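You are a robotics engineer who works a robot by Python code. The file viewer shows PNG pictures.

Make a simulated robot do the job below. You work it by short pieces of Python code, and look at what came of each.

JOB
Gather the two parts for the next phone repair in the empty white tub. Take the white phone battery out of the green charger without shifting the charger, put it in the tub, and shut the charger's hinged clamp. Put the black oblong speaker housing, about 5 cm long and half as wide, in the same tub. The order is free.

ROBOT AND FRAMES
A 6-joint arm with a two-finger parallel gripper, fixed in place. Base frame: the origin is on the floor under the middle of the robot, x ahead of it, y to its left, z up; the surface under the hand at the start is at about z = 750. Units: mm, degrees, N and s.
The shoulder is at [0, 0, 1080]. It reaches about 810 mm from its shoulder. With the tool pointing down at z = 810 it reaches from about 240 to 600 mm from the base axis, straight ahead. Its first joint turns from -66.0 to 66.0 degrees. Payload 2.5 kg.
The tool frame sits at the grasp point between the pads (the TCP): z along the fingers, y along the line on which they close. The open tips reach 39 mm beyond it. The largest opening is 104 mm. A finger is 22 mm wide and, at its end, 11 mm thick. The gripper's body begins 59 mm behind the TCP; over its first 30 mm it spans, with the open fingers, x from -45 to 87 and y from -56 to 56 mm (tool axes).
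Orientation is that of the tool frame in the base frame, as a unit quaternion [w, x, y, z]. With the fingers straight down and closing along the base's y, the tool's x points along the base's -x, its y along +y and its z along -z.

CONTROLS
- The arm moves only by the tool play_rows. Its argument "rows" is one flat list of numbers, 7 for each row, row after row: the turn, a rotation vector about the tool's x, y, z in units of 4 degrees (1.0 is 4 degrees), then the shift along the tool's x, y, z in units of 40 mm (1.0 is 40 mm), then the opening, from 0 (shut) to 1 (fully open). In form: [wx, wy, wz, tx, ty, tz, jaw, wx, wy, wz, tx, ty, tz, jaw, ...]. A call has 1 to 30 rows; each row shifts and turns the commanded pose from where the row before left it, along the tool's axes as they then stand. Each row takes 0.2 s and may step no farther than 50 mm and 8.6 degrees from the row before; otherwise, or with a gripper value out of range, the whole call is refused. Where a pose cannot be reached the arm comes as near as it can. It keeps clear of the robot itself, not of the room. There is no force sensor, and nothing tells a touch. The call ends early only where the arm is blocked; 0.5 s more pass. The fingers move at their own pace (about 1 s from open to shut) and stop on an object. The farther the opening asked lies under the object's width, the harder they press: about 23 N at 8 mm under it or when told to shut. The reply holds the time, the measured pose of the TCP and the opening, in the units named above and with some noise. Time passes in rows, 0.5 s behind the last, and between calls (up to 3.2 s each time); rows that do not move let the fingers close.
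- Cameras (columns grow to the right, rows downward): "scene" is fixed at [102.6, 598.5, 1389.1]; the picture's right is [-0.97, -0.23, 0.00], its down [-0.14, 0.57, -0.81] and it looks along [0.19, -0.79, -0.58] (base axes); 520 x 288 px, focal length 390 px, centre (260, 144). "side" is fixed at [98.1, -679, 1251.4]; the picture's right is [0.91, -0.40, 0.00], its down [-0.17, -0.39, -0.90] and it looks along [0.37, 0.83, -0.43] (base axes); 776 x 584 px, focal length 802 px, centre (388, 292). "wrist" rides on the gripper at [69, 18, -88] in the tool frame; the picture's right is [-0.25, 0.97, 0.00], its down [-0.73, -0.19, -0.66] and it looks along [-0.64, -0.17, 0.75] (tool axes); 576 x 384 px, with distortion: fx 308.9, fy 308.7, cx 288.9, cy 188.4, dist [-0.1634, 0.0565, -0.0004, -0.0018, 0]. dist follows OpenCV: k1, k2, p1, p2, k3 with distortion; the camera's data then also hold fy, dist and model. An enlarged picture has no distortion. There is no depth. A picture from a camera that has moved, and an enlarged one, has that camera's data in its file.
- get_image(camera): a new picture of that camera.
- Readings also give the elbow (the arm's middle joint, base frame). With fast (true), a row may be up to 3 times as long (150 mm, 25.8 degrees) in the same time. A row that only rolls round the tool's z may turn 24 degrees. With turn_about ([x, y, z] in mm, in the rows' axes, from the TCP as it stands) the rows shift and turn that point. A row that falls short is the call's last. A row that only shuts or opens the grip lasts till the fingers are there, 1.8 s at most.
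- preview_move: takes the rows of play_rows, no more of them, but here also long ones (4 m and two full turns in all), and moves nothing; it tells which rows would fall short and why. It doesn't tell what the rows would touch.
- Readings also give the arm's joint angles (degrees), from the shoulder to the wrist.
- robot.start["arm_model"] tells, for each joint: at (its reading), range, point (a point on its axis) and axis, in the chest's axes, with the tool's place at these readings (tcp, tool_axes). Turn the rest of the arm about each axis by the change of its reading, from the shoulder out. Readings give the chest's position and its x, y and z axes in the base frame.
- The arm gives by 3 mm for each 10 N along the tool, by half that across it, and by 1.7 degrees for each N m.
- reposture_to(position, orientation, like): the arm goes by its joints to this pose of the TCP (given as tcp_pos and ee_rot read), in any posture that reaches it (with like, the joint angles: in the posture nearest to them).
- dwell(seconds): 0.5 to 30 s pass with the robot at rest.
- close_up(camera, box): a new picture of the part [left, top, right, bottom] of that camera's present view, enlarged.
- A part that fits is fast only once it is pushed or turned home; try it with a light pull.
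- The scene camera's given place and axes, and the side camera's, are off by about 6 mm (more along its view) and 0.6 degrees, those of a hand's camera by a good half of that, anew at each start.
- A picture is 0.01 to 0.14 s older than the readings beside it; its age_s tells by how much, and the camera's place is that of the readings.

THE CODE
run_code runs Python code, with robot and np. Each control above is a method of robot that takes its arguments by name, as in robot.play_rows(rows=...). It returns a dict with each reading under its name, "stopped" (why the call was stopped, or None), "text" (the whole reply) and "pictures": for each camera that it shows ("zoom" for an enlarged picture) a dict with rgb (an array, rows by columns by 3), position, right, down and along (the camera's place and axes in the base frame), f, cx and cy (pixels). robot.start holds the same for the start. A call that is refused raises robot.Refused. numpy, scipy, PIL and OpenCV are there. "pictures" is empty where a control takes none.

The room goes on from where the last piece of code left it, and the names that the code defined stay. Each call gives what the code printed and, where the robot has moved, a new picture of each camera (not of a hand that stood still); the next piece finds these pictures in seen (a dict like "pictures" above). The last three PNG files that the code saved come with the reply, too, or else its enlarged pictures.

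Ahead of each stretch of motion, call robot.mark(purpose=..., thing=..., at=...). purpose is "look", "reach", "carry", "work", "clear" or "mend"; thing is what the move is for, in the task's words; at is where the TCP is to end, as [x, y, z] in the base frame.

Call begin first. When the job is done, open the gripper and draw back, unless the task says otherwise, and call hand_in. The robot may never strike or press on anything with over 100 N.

Request:
begin()

```text
The code runs in /workdir/runs/start0.
time_s: 0.0
tcp_pos: [327.4, -142.8, 1075.8]
ee_rot: [-0.001, 0.0, 1.0, -0.002]
width: 104.1
joint angles: [23.5, 14.3, 0.0, 105.3, -19.7, 70.9, -43.0]
elbow: [96.9, -44.3, 1392.3]
chest position: [-0.1, -0.7, 1080.8]
chest axes: [[1.0, 0.0, 0.0], [0.0, 1.0, 0.0], [0.0, 0.0, 1.0]]
at 0 s; pictures: scene, wrist, side
```

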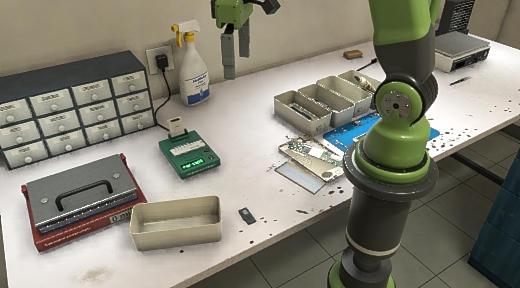

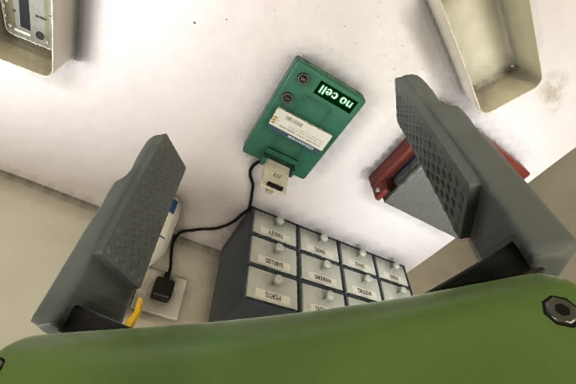

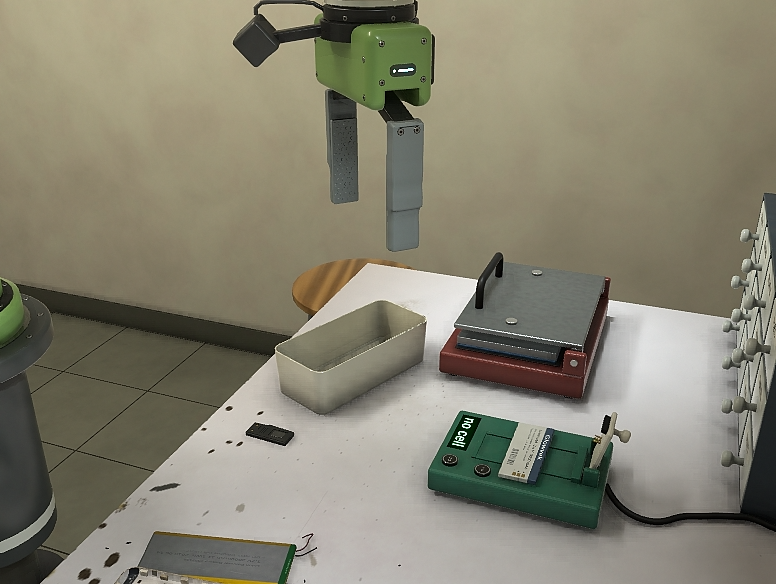

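```python
import numpy as np, cv2, json
from PIL import Image
print({k:v for k,v in robot.start.items() if k not in('pictures','text')})
for k,p in robot.start['pictures'].items():
    print(k,{a:b for a,b in p.items() if a!='rgb'})
def save(p,name,s=1):
    im=Image.fromarray(np.asarray(p['rgb']).astype(np.uint8))
    if s!=1: im=im.resize((int(im.width*s),int(im.height*s)),Image.LANCZOS)
    im.save(name)
Z={}
Z['side_ch']=robot.close_up(camera='side',box=[415,385,645,555])['pictures']['zoom']
Z['scene_ch']=robot.close_up(camera='scene',box=[140,105,240,185])['pictures']['zoom']
Z['wrist_ch']=robot.close_up(camera='wrist',box=[210,45,400,205])['pictures']['zoom']
for k in Z:
    print(k,Z[k]['rgb'].shape,{a:b for a,b in Z[k].items() if a!='rgb'})
    save(Z[k],k+'.png')
```

```text
{'stopped': None, 'time_s': 0.0, 'tcp_pos': [327.4, -142.8, 1075.8], 'ee_rot': [-0.001, 0.0, 1.0, -0.002], 'width': 104.1, 'joint angles': [23.5, 14.3, 0.0, 105.3, -19.7, 70.9, -43.0], 'elbow': [96.9, -44.3, 1392.3], 'chest position': [-0.1, -0.7, 1080.8], 'chest axes': [[1.0, 0.0, 0.0], [0.0, 1.0, 0.0], [0.0, 0.0, 1.0]], 'arm_model': {'at': [23.45, 14.29, 0.0, 105.31, -19.73, 70.91, -42.99], 'range': [[-64.0, 64.0], [-84.0, 118.0], [0.0, 0.0], [2.0, 147.0], [-164.0, 164.0], [-164.0, 164.0], [-172.0, 172.0]], 'point': [[0.0, 0.0, -115.0], [0.0, 0.0, 0.0], [22.4, -9.7, 95.9], [99.1, -43.0, 313.0], [180.4, -78.2, 294.1], [326.8, -141.8, 203.5], [326.9, -141.9, 139.5]], 'axis': [[0.0, 0.0, -1.0], [0.398, 0.9174, 0.0], [0.0, 0.0, 0.0], [0.398, 0.9174, 0.0], [0.7977, -0.346, -0.4939], [0.5909, 0.6322, -0.5012], [0.0008, -0.0024, -1.0]], 'slides': [False, False, False, False, False, False, False], 'tcp': [327.0, -142.3, -5.0], 'tool_axes': [[-1.0, 0.0, -0.0008], [0.0, 1.0, -0.0024], [0.0008, -0.0024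, -1.0]]}}
scene {'position': array([ 102.6,  598.5, 1389.1]), 'right': array([-0.9723, -0.2338,  0.    ]), 'down': array([-0.1367,  0.5682, -0.8115]), 'along': array([ 0.1897, -0.789 , -0.5844]), 'f': 389.9, 'cx': 260.0, 'cy': 144.0, 'age_s': 0.051}
wrist {'position': array([ 258.6, -125.2, 1163.5]), 'right': array([0.2518, 0.9678, 0.001 ]), 'down': array([ 0.7286, -0.1903,  0.658 ]), 'along': array([ 0.637 , -0.1649, -0.7531]), 'f': 308.9, 'cx': 288.9, 'cy': 188.4, 'fy': 308.7, 'dist': array([-0.1634,  0.0565, -0.0004, -0.0018,  0.    ]), 'model': 'radial', 'age_s': 0.05}
side {'position': array([  98.1, -679. , 1251.4]), 'right': array([ 0.9147, -0.4041,  0.    ]), 'down': array([-0.1727, -0.3909, -0.9041]), 'along': array([ 0.3654,  0.827 , -0.4273]), 'f': 802.3, 'cx': 388.0, 'cy': 292.0, 'age_s': 0.025}
side_ch (584, 776, 3) {'position': array([  98.1, -679. , 1251.4]), 'right': array([ 0.9147, -0.4041,  0.    ]), 'down': array([-0.1727, -0.3909, -0.9041]), 'along': array([ 0.3654,  0.827 , -0.4273]), 'f': 2706.8, 'cx': -91.1, 'cy': -308.6, 'age_s': 0.025}
scene_ch (288, 520, 3) {'position': array([ 102.6,  598.5, 1389.1]), 'right': array([-0.9723, -0.2338,  0.    ]), 'down': array([-0.1367,  0.5682, -0.8115]), 'along': array([ 0.1897, -0.789 , -0.5844]), 'f': 1403.8, 'cx': 512.0, 'cy': 140.4, 'age_s': 0.051}
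wrist_ch (384, 576, 3) {'position': array([ 258.6, -125.2, 1163.5]), 'right': array([0.2518, 0.9678, 0.001 ]), 'down': array([ 0.7286, -0.1903,  0.658 ]), 'along': array([ 0.637 , -0.1649, -0.7531]), 'f': 702.2, 'cx': 247.4, 'cy': 345.3, 'age_s': 0.05}
at 0 s; pictures: side_ch.png, scene_ch.png, wrist_ch.png
```

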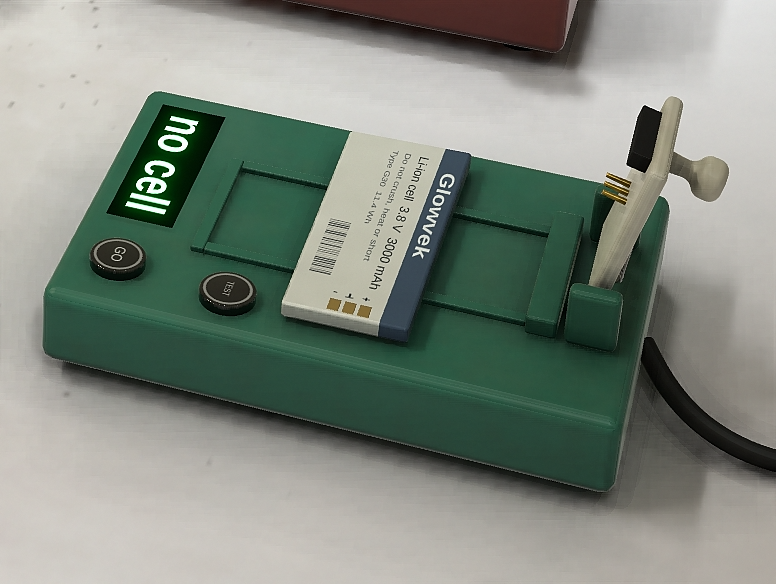

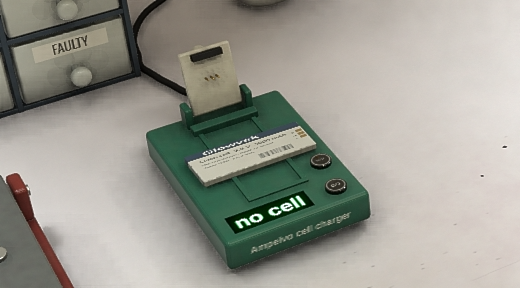

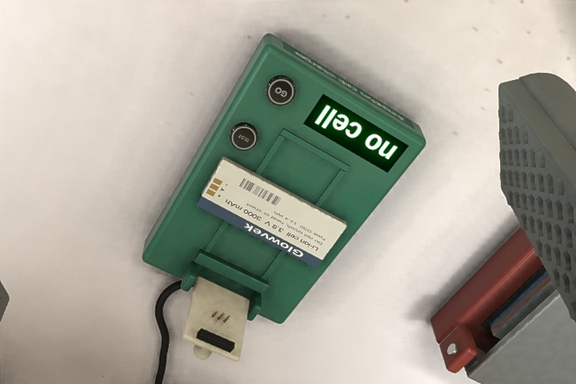

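```python
Z['side_sp']=robot.close_up(camera='side',box=[215,395,335,485])['pictures']['zoom']
Z['scene_sp']=robot.close_up(camera='scene',box=[120,185,280,275])['pictures']['zoom']
Z['scene_r']=robot.close_up(camera='scene',box=[255,65,445,200])['pictures']['zoom']
for k in ['side_sp','scene_sp','scene_r']:
    save(Z[k],k+'.png',1 if 'side' in k else 2)
```

```text
at 0 s; pictures: side_sp.png, scene_sp.png, scene_r.png
```

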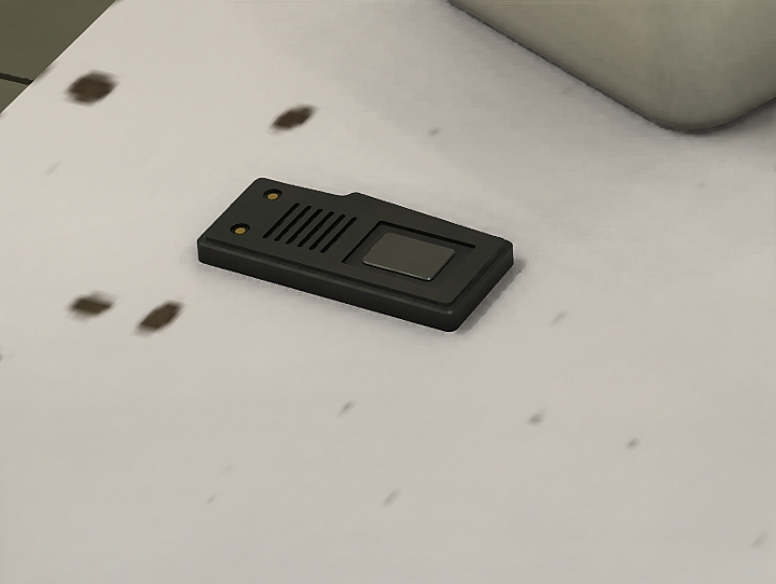

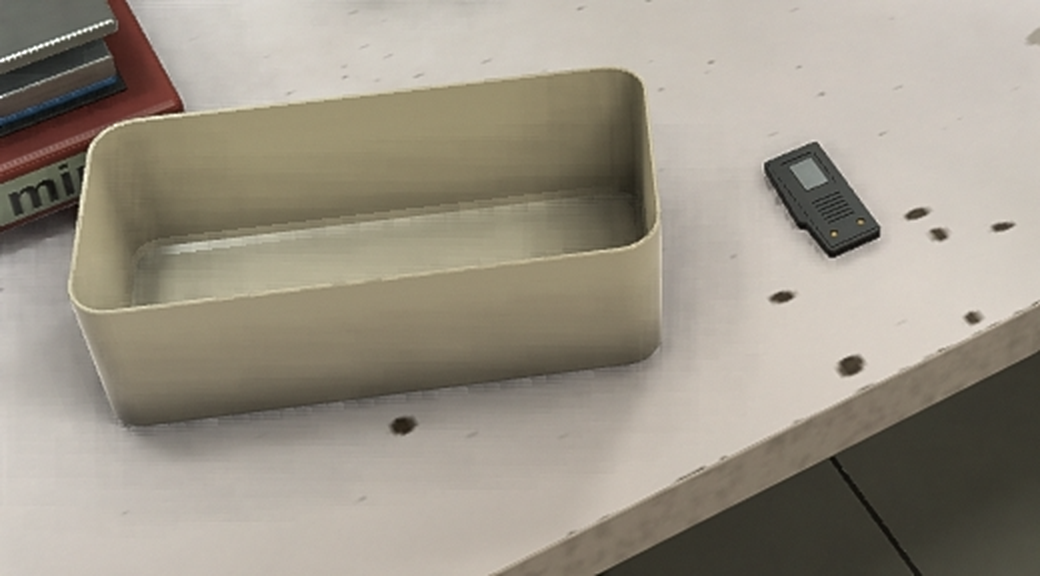

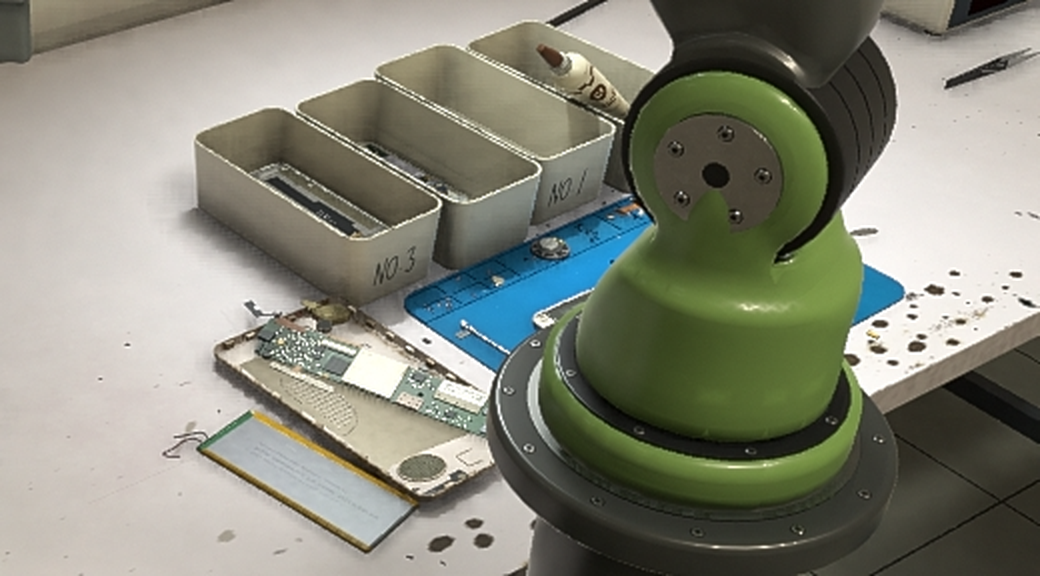

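```python
Z['side_b']=robot.close_up(camera='side',box=[470,405,600,503])['pictures']['zoom']
Z['side_c']=robot.close_up(camera='side',box=[545,400,675,498])['pictures']['zoom']
Z['wrist_b']=robot.close_up(camera='wrist',box=[240,100,360,200])['pictures']['zoom']
save(Z['side_b'],'a.png',1.5);save(Z['side_c'],'b.png',1.5);save(Z['wrist_b'],'c.png',2)
```

```text
at 0 s; pictures: a.png, b.png, c.png
```

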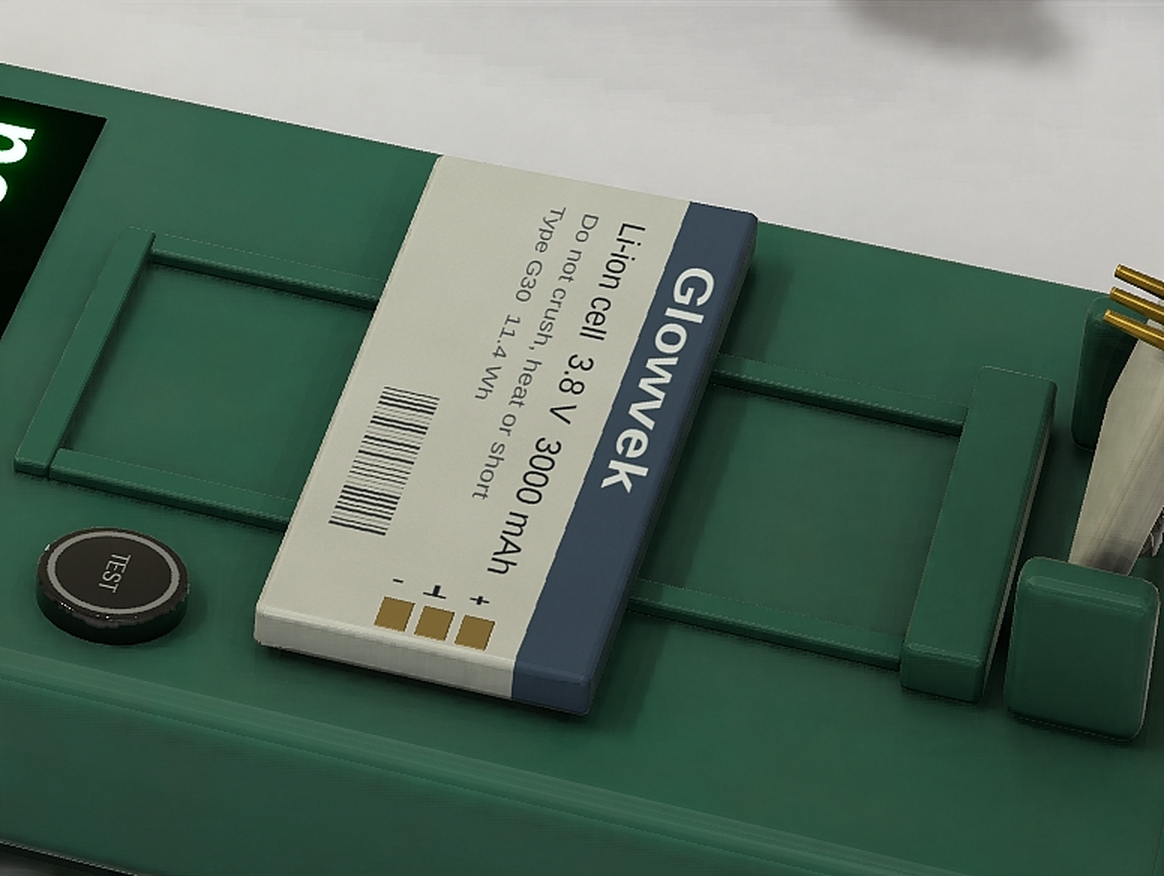

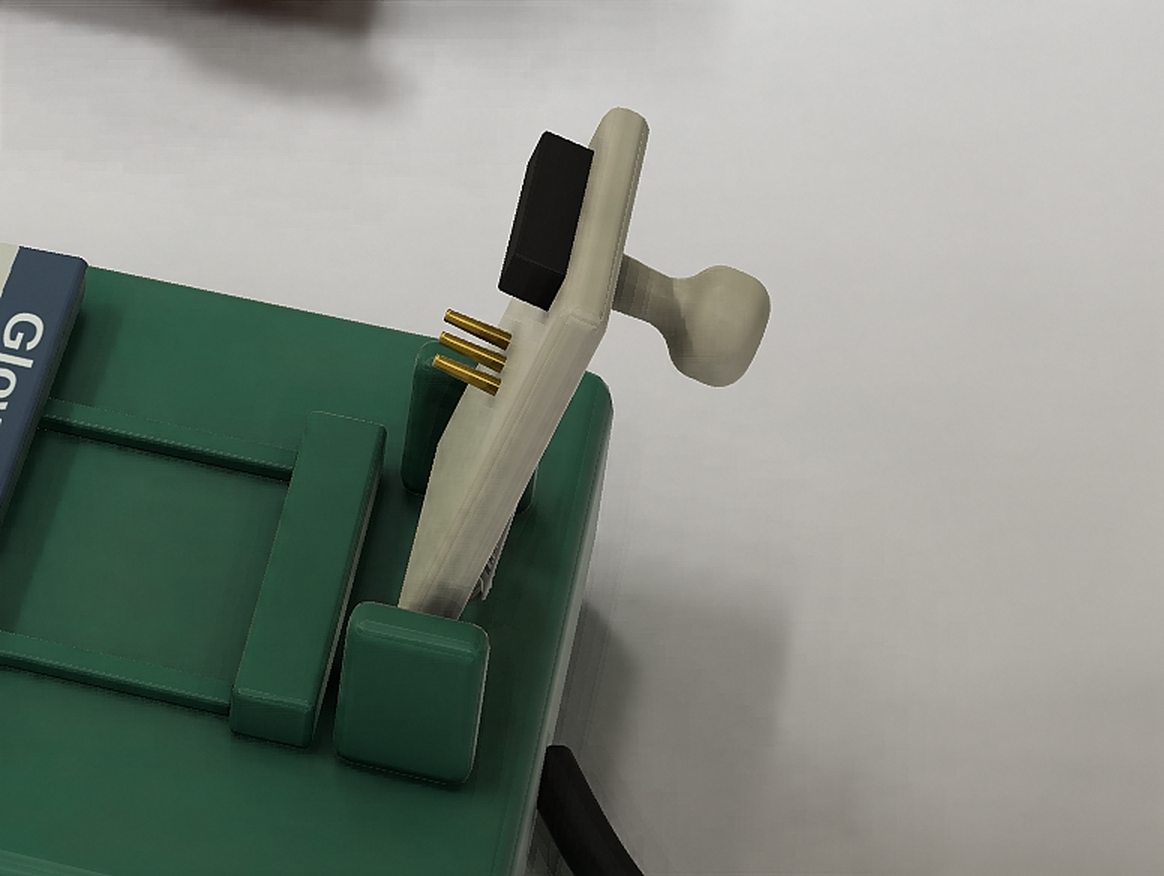

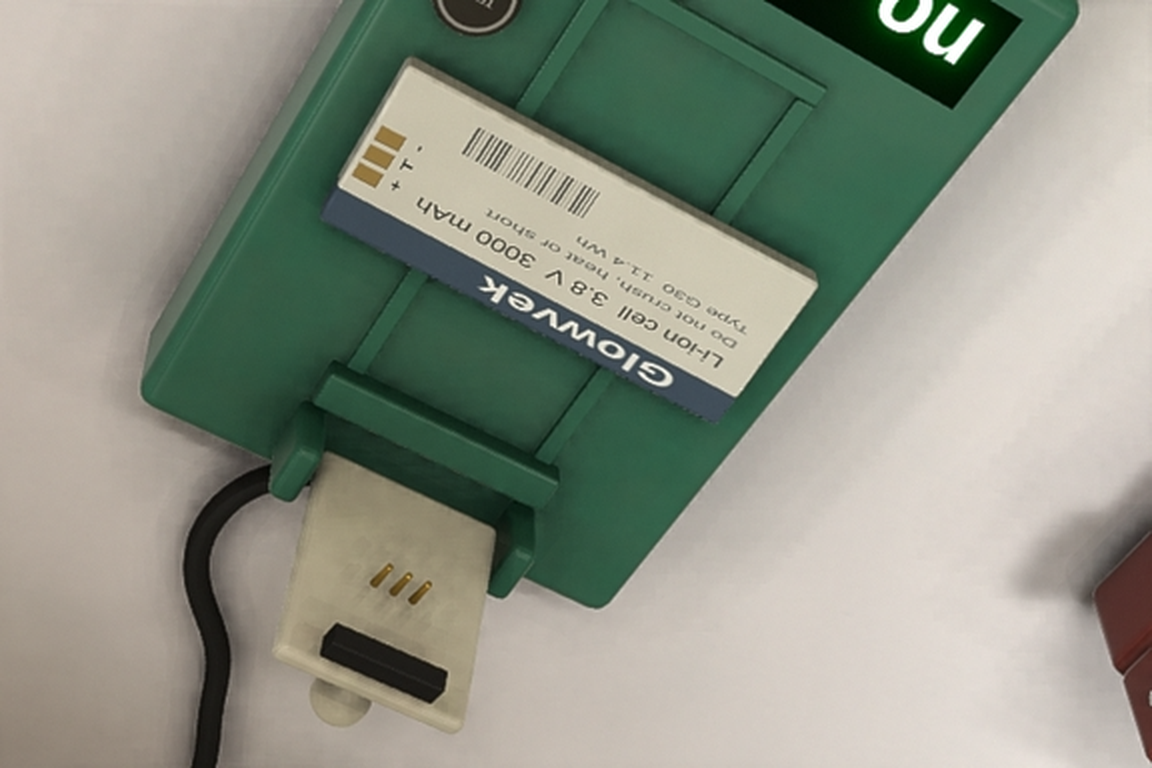

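```python
def ray(p,u,v):
    if 'dist' in p and p.get('dist') is not None:
        K=np.array([[p['f'],0,p['cx']],[0,p.get('fy',p['f']),p['cy']],[0,0,1]])
        x,y=cv2.undistortPoints(np.array([[[u,v]]],float),K,np.array(p['dist'],float))[0,0]
    else:
        x=(u-p['cx'])/p['f'];y=(v-p['cy'])/p['f']
    d=x*np.array(p['right'])+y*np.array(p['down'])+np.array(p['along'])
    return np.array(p['position'],float),d/np.linalg.norm(d)
def tri(obs):
    A=np.zeros((3,3));b=np.zeros(3);rs=[]
    for p,u,v in obs:
        o,d=ray(p,u,v);M=np.eye(3)-np.outer(d,d);A+=M;b+=M@o;rs.append((o,M))
    X=np.linalg.solve(A,b)
    return X.round(1),[round(float(np.linalg.norm(M@(X-o))),1) for o,M in rs]
def onz(p,u,v,z):
    o,d=ray(p,u,v);return (o+d*(z-o[2])/d[2]).round(1)
def proj(p,X):
    X=np.asarray(X,float)-p['position']
    c=np.array([X@p['right'],X@p['down'],X@p['along']])
    x,y=c[0]/c[2],c[1]/c[2]
    if p.get('dist') is not None:
        k1,k2,p1,p2,k3=p['dist'];r2=x*x+y*y;s=1+k1*r2+k2*r2*r2
        x,y=x*s+2*p1*x*y+p2*(r2+2*x*x),y*s+p1*(r2+2*y*y)+2*p2*x*y
    return np.array([p['cx']+p['f']*x,p['cy']+p.get('fy',p['f'])*y])
sb,sc,wb,wc,sch,sich=Z['side_b'],Z['side_c'],Z['wrist_b'],Z['wrist_ch'],Z['scene_ch'],Z['side_ch']
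P={
'bat_near_right':[(sb,257/1.5,606/1.5),(wb,409/2,65/2),(sch,316,143)],
'bat_far_right':[(sb,590/1.5,679/1.5),(wb,322/2,219/2),(sch,301,121)],
'bat_near_left':[(sb,440/1.5,155/1.5),(wb,818/2,283/2),(sch,203,182)],
'bat_far_left':[(sb,755/1.5,214/1.5),(wb,719/2,422/2),(sch,187,159)],
'padT':[(sb,434/1.5,623/1.5),(wb,378/2,157/2)],
'GO':[(sich,118,254),(wc,281,91),(sch,336,185)],
'TEST':[(sich,228,289),(wc,244,137),(sch,321,160)],
'pin_mid':[(sc,443/1.5,337/1.5),(wb,394/2,592/2)],
'clamp_top_right':[(sc,583/1.5,318/1.5),(wb,277/2,655/2),(sch,228,42)],
'clamp_top_left':[(sc,627/1.5,110/1.5),(wb,460/2,730/2),(sch,179,55)],
'knob':[(sc,722/1.5,325/1.5),(wb,340/2,700/2)],
'disp1':[(sich,164,104),(wc,408,146),(sch,224,219)],
'disp2':[(sich,225,117),(wc,387,172)],
'disp3':[(sich,107,213),(wc,321,95)],
'disp4':[(sich,172,228),(wc,304,122)],
}
for k,o in P.items(): print(k,*tri(o),'| 2cam',*tri(o[:2]))
ss,cs=Z['side_sp'],Z['scene_sp']
Q={'sp_pin1':[(ss,240,230),(cs,861/2,222/2)],'sp_pin2':[(ss,272,196),(cs,834/2,233/2)],'sp_mag':[(ss,409,256),(cs,810/2,173/2)],
'spot':[(ss,292,118),(cs,782/2,297/2)],'spot2':[(ss,91,88),(cs,850/2,365/2)],'spot3':[(ss,160,317),(cs,917/2,214/2)]}
for k,o in Q.items(): print(k,*tri(o))
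```

```text
bat_near_right [ 433.9 -180.1  788.1] [4.4, 4.9, 3.9] | 2cam [ 429.1 -183.4  794.4] [2.6, 2.6]
bat_far_right [ 456.9 -204.2  788.7] [3.3, 4.8, 3.0] | 2cam [ 453.6 -206.6  794.4] [2.7, 2.7]
bat_near_left [ 495.7 -117.9  787. ] [4.9, 5.3, 3.8] | 2cam [ 489.  -122.8  794.6] [2.8, 2.8]
bat_far_left [ 520.5 -142.   787. ] [4.1, 5.5, 3.2] | 2cam [ 514.7 -146.1  794.5] [2.8, 2.8]
padT [ 443.9 -193.3  794.9] [2.9, 2.9] | 2cam [ 443.9 -193.3  794.9] [2.9, 2.9]
GO [ 404.9 -139.7  784.4] [4.3, 4.5, 3.5] | 2cam [ 400.7 -143.3  790.7] [2.6, 2.6]
TEST [ 425.3 -165.7  784.4] [4.2, 4.8, 3.7] | 2cam [ 420.8 -169.1  790.8] [2.5, 2.5]
pin_mid [ 512.  -209.3  827.5] [4.3, 4.3] | 2cam [ 512.  -209.3  827.5] [4.3, 4.3]
clamp_top_right [ 516.5 -226.7  836.2] [4.8, 6.5, 4.5] | 2cam [ 509.9 -230.   843.2] [3.3, 3.3]
clamp_top_left [ 543.4 -199.3  836.7] [4.8, 6.0, 4.2] | 2cam [ 536.1 -202.9  843.4] [3.0, 3.0]
knob [ 531.8 -225.4  833. ] [3.2, 3.2] | 2cam [ 531.8 -225.4  833. ] [3.2, 3.2]
disp1 [456.9 -77.4 786.2] [7.6, 4.0, 9.5] | 2cam [449.8 -80.8 788.8] [3.0, 3.0]
disp2 [463.1 -94.4 788.9] [2.8, 2.8] | 2cam [463.1 -94.4 788.9] [2.8, 2.8]
disp3 [ 408.5 -123.   788.8] [3.1, 3.1] | 2cam [ 408.5 -123.   788.8] [3.1, 3.1]
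disp4 [ 422.3 -135.   787.4] [2.4, 2.4] | 2cam [ 422.3 -135.   787.4] [2.4, 2.4]
sp_pin1 [253.7  24.  756.7] [2.2, 2.2]
sp_pin2 [261.2  31.2 756.8] [2.4, 2.4]
sp_mag [276.8   5.9 756.7] [2.1, 2.1]
spot [271.9  58.8 752.3] [2.3, 2.3]
spot2 [242.7  81.3 752.5] [2.3, 2.3]
spot3 [236.9  11.9 752.4] [2.2, 2.2]
at 0 s; pictures: none, as the robot has not moved
```

```python
Z['side_f']=robot.close_up(camera='side',box=[290,135,460,262])['pictures']['zoom']
Z['scene_f']=robot.close_up(camera='scene',box=[185,25,295,86])['pictures']['zoom']
W0=robot.get_image(camera='wrist')['pictures']['wrist']
from scipy.spatial.transform import Rotation as Rot
def Rq(q): return Rot.from_quat([q[1],q[2],q[3],q[0]]).as_matrix()
R0=Rq(robot.start['ee_rot']);T0=np.array(robot.start['tcp_pos'])
def overlay(p,pts,name,s=1.5,lines=None):
    im=cv2.resize(np.ascontiguousarray(p['rgb']).astype(np.uint8),None,fx=s,fy=s,interpolation=cv2.INTER_CUBIC)
    for X in pts:
        u=proj(p,X)*s
        cv2.circle(im,(int(round(u[0])),int(round(u[1]))),3,(255,0,0),-1)
    for L in (lines or []):
        uu=np.array([proj(p,X)*s for X in L]).round().astype(np.int32)
        cv2.polylines(im,[uu],False,(255,0,255),1,cv2.LINE_AA)
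    Image.fromarray(im).save(name)
tips=[T0+R0@np.array([x,y,39]) for x in(-11,11) for y in(-63,-52,52,63)]
overlay(Z['side_f'],tips,'a.png');overlay(Z['scene_f'],tips,'b.png',2);overlay(W0,tips,'c.png',2)
```

```text
at 0 s; pictures: a.png, b.png, c.png
```

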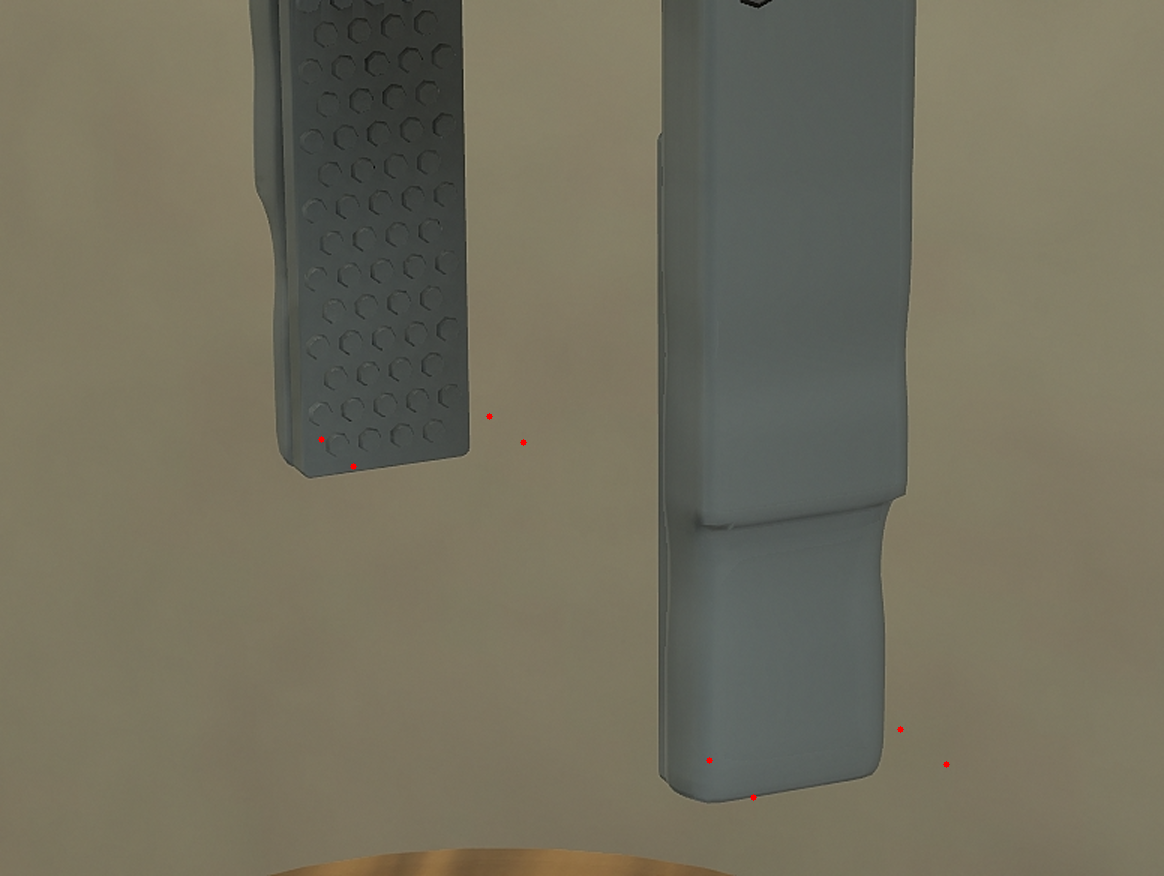

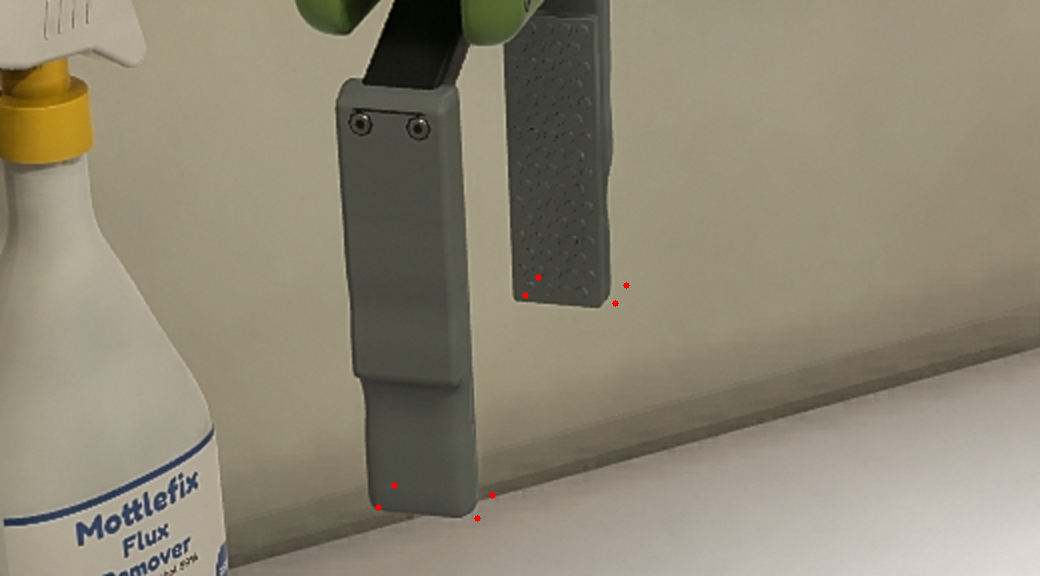

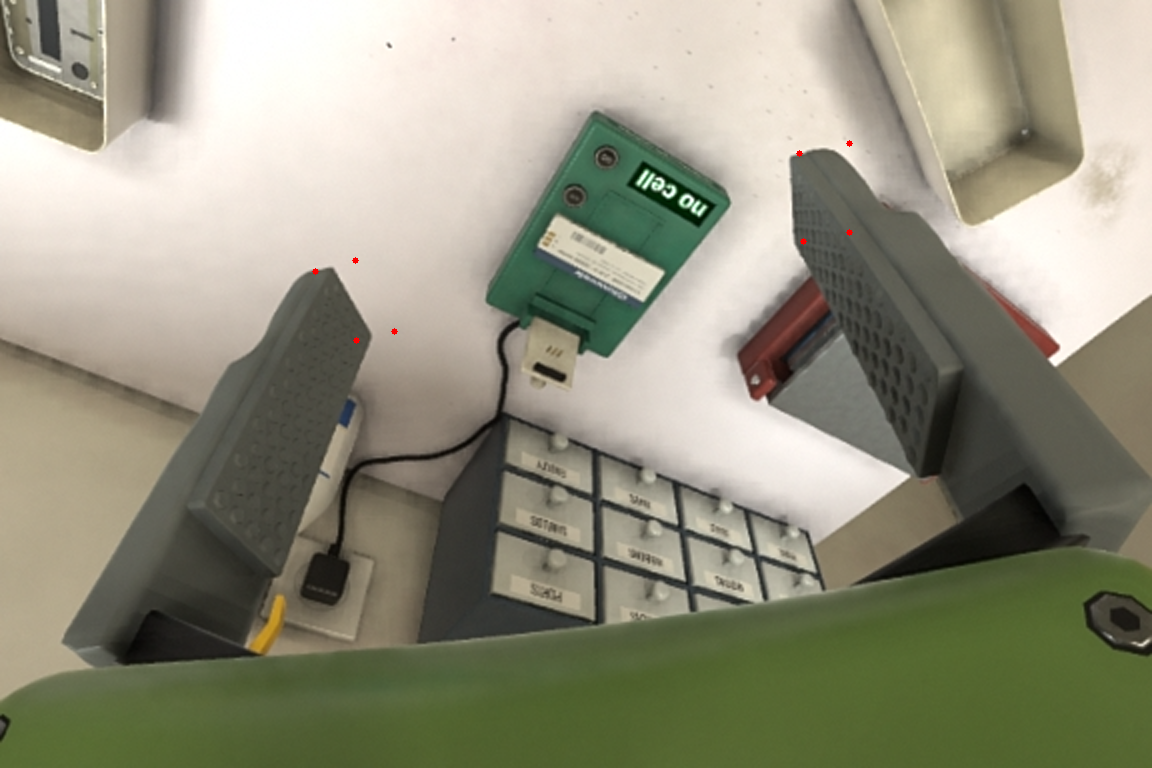

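```python
Z['side_t']=robot.close_up(camera='side',box=[265,285,440,417])['pictures']['zoom']
Z['wrist_t']=robot.close_up(camera='wrist',box=[380,0,576,131])['pictures']['zoom']
Z['scene_c2']=robot.close_up(camera='scene',box=[147,115,234,180])['pictures']['zoom']
save(Z['side_t'],'a.png',1.5);save(Z['wrist_t'],'b.png',2);save(Z['scene_c2'],'c.png',2.5)
```

```text
at 0 s; pictures: a.png, b.png, c.png
```

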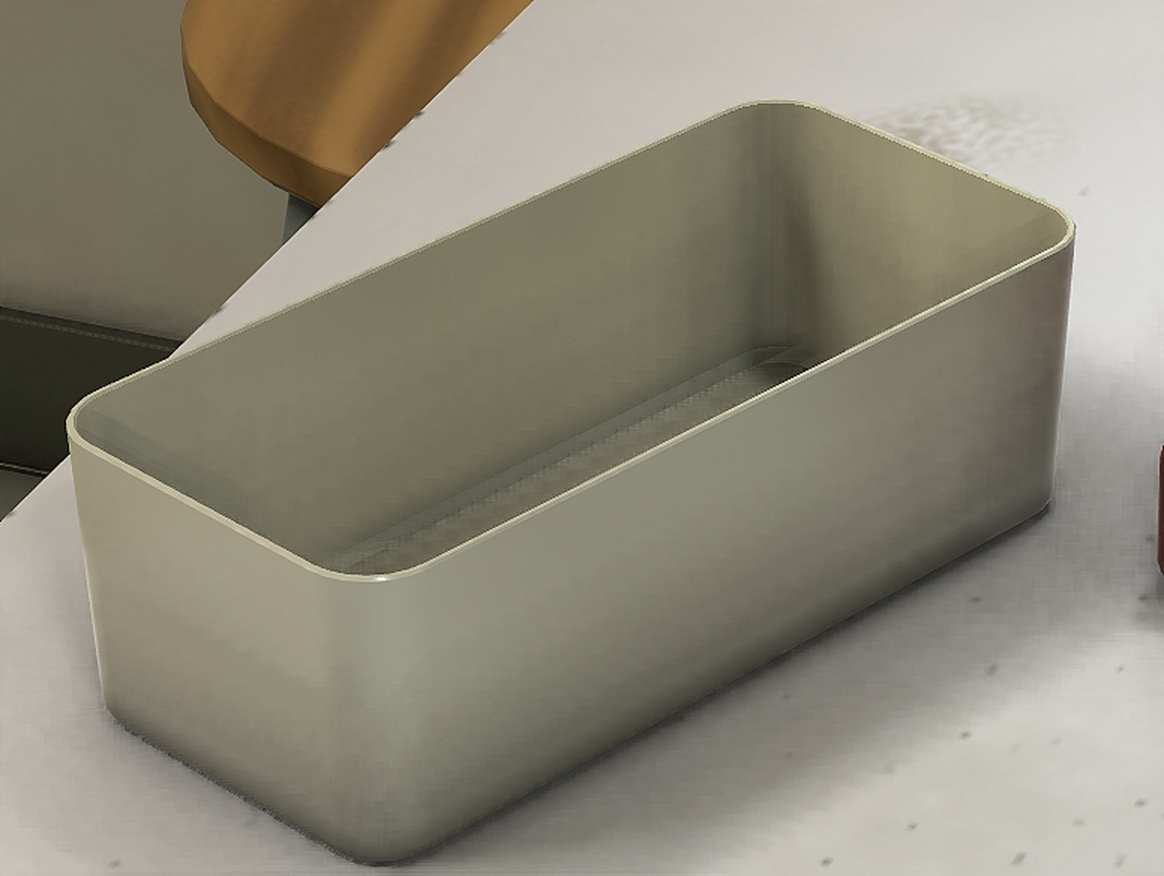

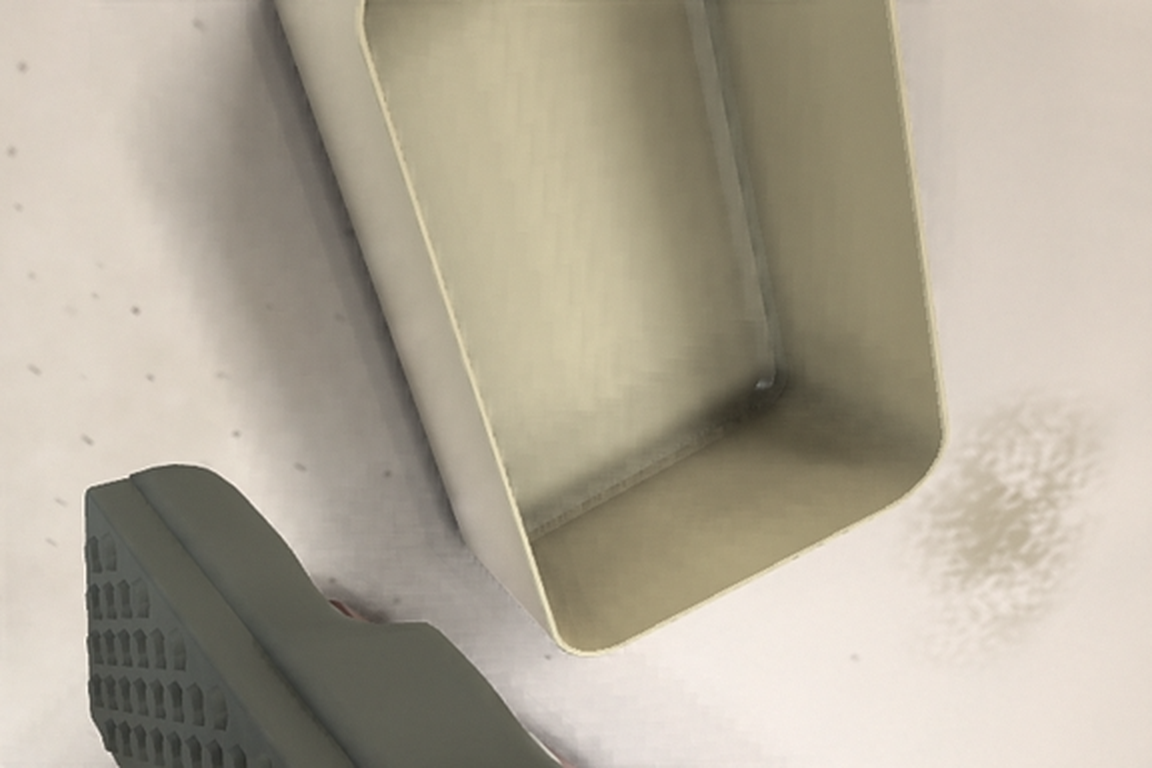

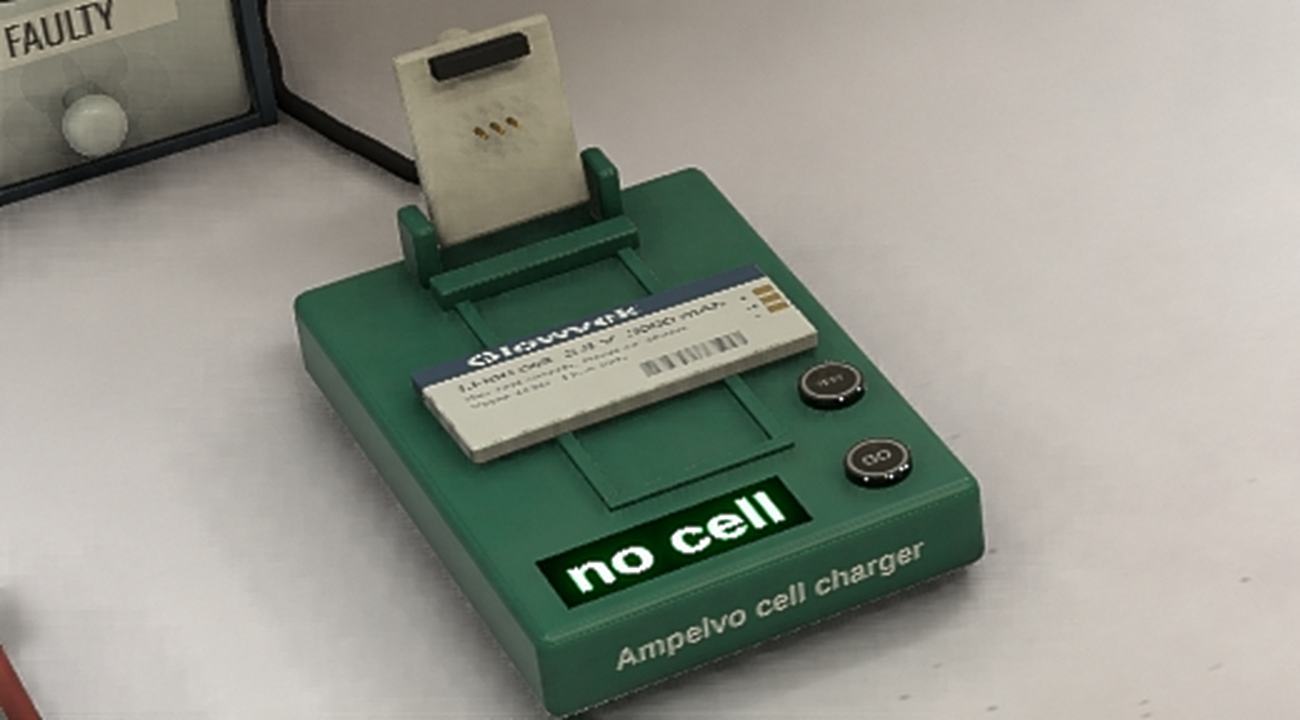

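```python
from scipy.optimize import least_squares
c2=Z['scene_c2'];sf=Z['side_f'];cf=Z['scene_f'];st=Z['side_t'];wt=Z['wrist_t']
for k in Z: Z[k]['cam']=k.split('_')[0]; Z[k]['Rt']=R0
W0['cam']='wrist';W0['Rt']=R0
def S(p,u,v,s,sig=0.35): return (p,u/s,v/s,sig)
OBS={
'bat_nr':[S(sb,257,606,1.5),S(wb,409,65,2),S(c2,818,332,2.5)],
'bat_fr':[S(sb,590,679,1.5),S(wb,322,219,2),S(c2,757,264,2.5)],
'bat_nl':[S(sb,440,155,1.5),S(wb,818,283,2),S(c2,476,451,2.5)],
'bat_fl':[S(sb,755,214,1.5),S(wb,719,422,2),S(c2,412,374,2.5)],
'bat_b1':[S(sb,515,661,1.5,.2),S(wb,338,188,2,.2),S(c2,768,276,2.5,.3)],
'bat_b2':[S(sb,690,202,1.5,.2),S(wb,736,397,2,.2),S(c2,423,389,2.5,.3)],
'padT':[S(sb,434,623,1.5,.2),S(wb,378,157,2,.2),S(c2,770,298,2.5,.2)],
'GO':[S(sich,118,254,1,.25),S(wc,281,91,1,.3),S(c2,877,457,2.5,.2)],
'TEST':[S(sb,113,571,1.5,.2),S(wc,244,137,1,.3),S(c2,831,381,2.5,.2)],
'clamp_tr':[S(sc,583,318,1.5,1),S(wb,277,655,2,1),S(c2,545,16,2.5,1)],
'clamp_tl':[S(sc,627,110,1.5,1),S(wb,460,730,2,1),S(c2,395,56,2.5,1)],
'knob':[S(sc,722,325,1.5,1),S(wb,340,700,2,1)],
'pin_mid':[S(sc,443,337,1.5),S(wb,408,575,2)],
'disp1':[S(sich,164,104,1),S(wc,408,146,1),S(c2,568,609,2.5)],
'disp2':[S(sb,107,118,1.5,.2),S(wb,955,109,2,.2),S(c2,535,561,2.5,.3)],
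'disp3':[S(sich,107,213,1),S(wc,321,95,1),S(c2,813,519,2.5)],
'disp4':[S(sich,172,228,1),S(wc,304,122,1),S(c2,777,475,2.5)],
'sp_pin1':[S(ss,240,230,1,.2),S(cs,861,222,2,.25)],'sp_pin2':[S(ss,272,196,1,.2),S(cs,834,233,2,.25)],'sp_mag':[S(ss,409,256,1),S(cs,810,173,2)],
'spot':[S(ss,292,118,1),S(cs,782,297,2)],'spot2':[S(ss,91,88,1),S(cs,850,365,2)],'spot3':[S(ss,160,317,1),S(cs,917,214,2)],
'spot4':[S(st,965,735,1.5),S(wt,136,310,2)],
}
padw=10.5
KNOWN=[(S(sf,306,478,1.5,.5),T0+R0@[padw,52,39]),(S(sf,469,455,1.5,.5),T0+R0@[-padw,52,39]),(S(sf,659,779,1.5,.7),T0+R0@[padw,-52,39]),
(S(cf,514,301,2,.5),T0+R0@[-padw,-52,39]),(S(cf,601,308,2,.5),T0+R0@[padw,-52,39]),
(S(W0,331,267,2,1.2),T0+R0@[padw,-52,39]),(S(W0,371,337,2,1.2),T0+R0@[-padw,-52,39]),(S(W0,791,156,2,1.2),T0+R0@[padw,52,39]),(S(W0,795,243,2,1.5),T0+R0@[-padw,52,39])]
F0={'side':802.3,'scene':389.9,'wrist':308.9};CI={'side':0,'scene':1,'wrist':2}
def corr(p,C=None):
    C=CAL if C is None else C
    c=C[CI[p['cam']]];q=dict(p)
    B=np.array([p['right'],p['down'],p['along']],float).T
    U,_,Vt=np.linalg.svd(B);B=U@Vt
    q['position']=np.array(p['position'])+B@c[:3]
    B2=B@Rot.from_rotvec(np.radians(c[3:])).as_matrix()
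    q['right'],q['down'],q['along']=B2.T
    return q
TABLE=['spot','spot2','spot3','spot4']
def fit(OBS,KNOWN,verbose=True,extra=None):
    names=list(OBS)
    X0=np.array([tri([o[:3] for o in OBS[n]])[0] for n in names])
    sig=np.array([[4,4,6,.4,.4,.4],[4,4,6,.4,.4,.4],[2.3,2.3,3,.25,.25,.25]])
    def res(x,show=False):
        C=x[:18].reshape(3,6);zt=x[18];X=x[19:].reshape(-1,3);r=list((C/sig).ravel());r.append((zt-750)/3)
        cache={}
        def cp(p):
            if id(p) not in cache: cache[id(p)]=corr(p,C)
            return cache[id(p)]
        for n,Xi in zip(names,X):
            ee=[]
            for p,u,v,s in OBS[n]:
                e=(proj(cp(p),Xi)-[u,v])*F0[p['cam']]/p['f'];r+=list(e/s);ee.append(e.round(1).tolist())
            if n in TABLE: r.append((Xi[2]-zt)/0.4)
            if show: print(n,Xi.round(1),ee)
        for (p,u,v,s),Xi in KNOWN:
            e=(proj(cp(p),Xi)-[u,v])*F0[p['cam']]/p['f'];r+=list(e/s)
            if show: print('known',p['cam'],e.round(1))
        return np.array(r)
    s=least_squares(res,np.r_[np.zeros(18),750,X0.ravel()],loss='soft_l1',f_scale=2)
    if verbose: res(s.x,True)
    cov=np.linalg.inv(s.jac.T@s.jac);sd=np.sqrt(np.diag(cov))
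    print('C',s.x[:18].reshape(3,6).round(2),'table',s.x[18].round(1),sd[18].round(1),'sd pt',sd[19:22].round(1))
    return s.x[:18].reshape(3,6),s.x[18],dict(zip(names,s.x[19:].reshape(-1,3)))
CAL,ZT,PT=fit(OBS,KNOWN)
```

```text
bat_nr [ 435.2 -180.6  786.4] [[-0.1, 0.1], [0.0, 0.1], [-0.1, -0.1]]
bat_fr [ 460.2 -204.3  786. ] [[-0.1, 0.1], [-0.1, 0.1], [-0.3, -0.1]]
bat_nl [ 496.4 -119.4  785.8] [[-0.1, 0.1], [0.0, 0.0], [-0.2, -0.1]]
bat_fl [ 522.7 -143.2  785.5] [[-0.1, -0.0], [-0.1, 0.1], [-0.1, 0.1]]
bat_b1 [ 454.5 -199.4  786.7] [[0.0, 0.0], [0.0, -0.0], [0.0, -0.1]]
bat_b2 [ 517.2 -138.7  785.8] [[0.1, -0.0], [0.0, -0.1], [0.1, -0.1]]
padT [ 450.4 -190.7  786.6] [[0.1, -0.0], [0.0, -0.1], [0.1, 0.0]]
GO [ 406.2 -140.3  783.6] [[0.0, -0.1], [-0.1, 0.0], [0.0, 0.1]]
TEST [ 426.7 -166.2  783.4] [[-0.1, 0.0], [-0.0, 0.2], [0.0, 0.1]]
clamp_tr [ 518.1 -228.2  834.6] [[0.1, 0.0], [0.1, -0.1], [0.1, -0.2]]
clamp_tl [ 545.  -200.9  834.8] [[-0.1, 0.0], [0.0, 0.2], [0.1, 0.2]]
knob [ 540.5 -223.6  824.1] [[0.0, -0.0], [-0.0, -0.0]]
pin_mid [ 521.2 -204.7  815.8] [[-0.1, 0.1], [0.0, 0.3]]
disp1 [456.3 -76.9 780.7] [[0.2, -0.0], [0.1, -0.3], [0.0, -0.1]]
disp2 [470.5 -90.1 780.1] [[0.1, -0.1], [-0.1, -0.2], [-0.3, 0.2]]
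disp3 [ 414.2 -119.4  781.2] [[0.4, -0.1], [0.1, -0.5], [0.1, -0.2]]
disp4 [ 428.1 -132.   780.1] [[-0.2, -0.0], [-0.2, 0.2], [-0.1, 0.3]]
sp_pin1 [254.9  20.7 756.5] [[-0.0, 0.0], [-0.0, -0.0]]
sp_pin2 [262.3  27.8 756.5] [[0.0, -0.0], [0.1, 0.0]]
sp_mag [278.    2.3 756.4] [[-0.0, 0.0], [-0.1, -0.0]]
spot [273.1  55.1 752.2] [[-0.0, -0.1], [0.0, -0.2]]
spot2 [243.9  78.1 752.3] [[-0.0, -0.0], [0.0, -0.1]]
spot3 [237.9   8.7 752.3] [[-0.0, -0.0], [-0.0, -0.1]]
spot4 [428.   -5.2 752.8] [[-0.7, 12.0], [0.4, 19.9]]
known side [0.2 0.1]
known side [-0.  0.]
known side [-0.2 -0.3]
known scene [ 0.2 -0.1]
known scene [ 0.1 -0. ]
known wrist [0.3 0.3]
known wrist [0.4 0.1]
known wrist [-0.3 -0.2]
known wrist [ 0.2 -0.1]
C [[ 4.54 -5.68 -5.42 -0.42  0.11  0.37]
 [ 1.43 -2.29  1.08 -0.06  0.05  0.11]
 [ 3.7  -1.79  5.25  0.16  0.04  0.12]] table 752.4 1.7 sd pt [1.1 0.9 1.6]
at 0 s; pictures: none, as the robot has not moved
```

```python
OBS.pop('spot4')
CAL,ZT,PT=fit(OBS,KNOWN,False)
for k,v in PT.items(): print(k,v.round(1))
C_=lambda p:corr(p)
# tub rim: intersections of straight edges
def li(a,b,c,d):
    h=lambda p:np.array([p[0],p[1],1.])
    x=np.cross(np.cross(h(a),h(b)),np.cross(h(c),h(d)));return x[:2]/x[2]
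# side_t (1.5x) edges
e_back=((170,358),(720,112)); e_farend=((830,112),(1040,199)); e_front=((430,567),(1050,254)); e_nearend=((90,452),(310,566))
cs_back=((130,312),(620,250)); cs_far=((86,160),(70,280)); cs_front=((140,120),(590,69)); cs_near=((645,100),(659,210))
tub={}
for n,(a,b),(c,d) in [('back_far',(e_back,e_farend),(cs_back,cs_far)),('front_far',(e_front,e_farend),(cs_front,cs_far)),('front_near',(e_front,e_nearend),(cs_front,cs_near)),('back_near',(e_back,e_nearend),(cs_back,cs_near))]:
    u=li(*a,*b)/1.5;v=li(*c,*d)/2
    tub[n],e=tri([(C_(st),*u),(C_(cs),*v)]);print(n,tub[n],e)
print('speaker')
for u in [(198,240),(455,309),(515,243),(355,192),(257,177)]: print(onz(C_(ss),*u,PT['sp_mag'][2]-0.3))
print('bottoms',onz(C_(ss),198,262,ZT),onz(C_(ss),452,332,ZT),onz(C_(ss),514,262,ZT))
for u in [(764,163),(817,141),(881,231),(831,251),(806,226)]: print(onz(C_(cs),u[0]/2,u[1]/2,PT['sp_mag'][2]-0.3))
```

```text
C [[ 3.55 -3.52 -3.36 -0.21  0.21  0.2 ]
 [ 0.06 -0.48  1.61  0.06  0.09  0.38]
 [ 3.57 -2.2   5.05 -0.04  0.13  0.01]] table 752.6 1.7 sd pt [1.1 0.9 1.6]
bat_nr [ 435.7 -180.4  787.9]
bat_fr [ 460.6 -204.   787.6]
bat_nl [ 496.8 -119.2  787.5]
bat_fl [ 523.  -143.   787.3]
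bat_b1 [ 455.  -199.1  788.2]
bat_b2 [ 517.6 -138.5  787.6]
padT [ 450.9 -190.4  788.1]
GO [ 406.8 -140.2  785. ]
TEST [ 427.3 -166.   784.8]
clamp_tr [ 518.2 -227.7  836.2]
clamp_tl [ 545.1 -200.5  836.4]
knob [ 540.7 -223.1  825.6]
pin_mid [ 521.5 -204.2  817.3]
disp1 [456.8 -76.9 782.2]
disp2 [470.9 -90.  781.8]
disp3 [ 414.8 -119.4  782.6]
disp4 [ 428.6 -131.9  781.6]
sp_pin1 [256.4  21.2 757. ]
sp_pin2 [263.9  28.3 757.1]
sp_mag [279.5   2.8 757. ]
spot [274.8  55.7 752.6]
spot2 [245.6  78.7 752.6]
spot3 [239.5   9.3 752.6]
back_far [467.7 161.  808.6] [0.0, 0.0]
front_far [500.2  83.8 808.6] [0.2, 0.2]
front_near [333.5  15.6 809.3] [0.0, 0.0]
back_near [300.4  92.5 810. ] [0.4, 0.4]
speaker
[249.5  21.7 756.7]
[282.2 -13.7 756.7]
[ 2.966e+02 -5.000e-01  7.567e+02]
[276.8  24.2 756.7]
[263.2  35.1 756.7]
bottoms [249.1  21.5 752.6] [281.4 -13.9 752.6] [2.964e+02 2.000e-01 7.526e+02]
[296.2   1.5 756.7]
[280.9 -13.1 756.7]
[248.7  23.5 756.7]
[263.   36.1 756.7]
[274.1  27.  756.7]
at 0 s; pictures: none, as the robot has not moved
```

```python
np.set_printoptions(suppress=True,precision=2)
bc=np.mean([PT[k] for k in('bat_nr','bat_fr','bat_nl','bat_fl')],0)
a=np.radians(45.3);V=np.array([np.cos(a),np.sin(a),0]);U=np.array([np.sin(a),-np.cos(a),0])
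def uv(X): d=np.asarray(X)-bc; return np.array([d@U,d@V,X[2]]).round(1)
def T3(*obs):
    X,e=tri([(C_(p),u/s,v/s) for p,u,v,s in obs]);return X,e
print('bc',bc)
for k in PT:
    if not k.startswith('sp'): print(k,uv(PT[k]))
for n,o in {'rail_near_left_outer':[(sb,130,229,1.5),(wb,826,92,2),(c2,612,509,2.5)],
 'rail_near_right_outer':[(sb,15,458,1.5),(wc,283,129,1),(c2,794,443,2.5)],
 'block_right_front_top':[(sb,903,647,1.5),(wb,334,365,2),(c2,638,229,2.5)],
 'block_left_front_top':[(sb,982,367,1.5),(wb,558,477,2),(c2,441,293,2.5)],
 'inner_near_left_floor':[(sb,148,264,1.5),(wb,796,98,2)],
 'post_right_top':[(sc,420,620,1.5),(wb,293,475,2),(c2,600,157,2.5)],
 'post_left_top':[(wb,512,575,2),(c2,415,217,2.5)],
 'pad_corner':[(sc,547,131,1.5),(wb,446,681,2),(c2,436,66,2.5)],
 'clamp_bottom_left_inner':[(sc,440,440,1.5),(wb,494,528,2),(c2,440,248,2.5)],
 'body_far_left':[(sc,600,385,1.5),(wb,600,603,2),(c2,298,300,2.5)],
 }.items():
    X,e=T3(*o);print(n,X,uv(X),e)
Z['side_g']=robot.close_up(camera='side',box=[220,0,560,256])['pictures']['zoom']
Z['side_d']=robot.close_up(camera='side',box=[400,190,776,560])['pictures']['zoom']
Z['scene_d']=robot.close_up(camera='scene',box=[0,40,240,180])['pictures']['zoom']
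for k in ['side_g','side_d','scene_d']: Z[k]['cam']=k.split('_')[0]
save(Z['side_g'],'a.png',1.5);save(Z['side_d'],'b.png',1.5);save(Z['scene_d'],'c.png',2)
```

```text
bc [ 479.01 -161.67  787.58]
bat_nr [-17.6 -43.8 787.9]
bat_fr [ 16.7 -43.  787.6]
bat_nl [-17.2  42.6 787.5]
bat_fl [ 18.1  44.2 787.3]
bat_b1 [  9.2 -43.5 788.2]
bat_b2 [ 11.1  43.6 787.6]
padT [  0.2 -40.2 788.1]
GO [-66.5 -35.5 785. ]
TEST [-33.7 -39.5 784.8]
clamp_tr [ 74.3 -19.4 836.2]
clamp_tl [ 74.2  18.9 836.4]
knob [ 87.1  -0.2 825.6]
pin_mid [ 60.1  -0.4 817.3]
disp1 [-75.4  44.7 782.2]
disp2 [-56.2  45.2 781.8]
disp3 [-75.4 -15.1 782.6]
disp4 [-56.7 -14.3 781.6]
rail_near_left_outer [ 461.1 -111.6  782.8] [-48.   23.  782.8] [0.2, 0.3, 0.5]
rail_near_right_outer [ 428.5 -143.6  783.3] [-48.6 -22.7 783.3] [0.2, 0.3, 0.2]
block_right_front_top [ 493.  -211.8  786.7] [ 45.2 -25.8 786.7] [0.5, 1.2, 0.8]
block_left_front_top [ 529.4 -176.2  786.6] [ 46.   25.1 786.6] [0.2, 1.0, 0.8]
inner_near_left_floor [ 461.1 -116.8  781.9] [-44.3  19.3 781.9] [0.5, 0.5]
post_right_top [ 506.4 -223.2  799.4] [ 62.7 -24.5 799.4] [0.4, 0.5, 0.2]
post_left_top [ 540.3 -188.6  799.2] [ 62.5  24.  799.2] [0.2, 0.2]
pad_corner [ 534.4 -200.1  835.9] [ 66.4  11.6 835.9] [0.9, 1.3, 0.4]
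clamp_bottom_left_inner [ 535.4 -190.3  790.1] [ 60.2  19.3 790.1] [0.5, 0.9, 0.6]
body_far_left [ 568.8 -176.4  778.4] [ 74.2  52.7 778.4] [0.3, 0.4, 0.1]
at 0 s; pictures: a.png, b.png, c.png
```

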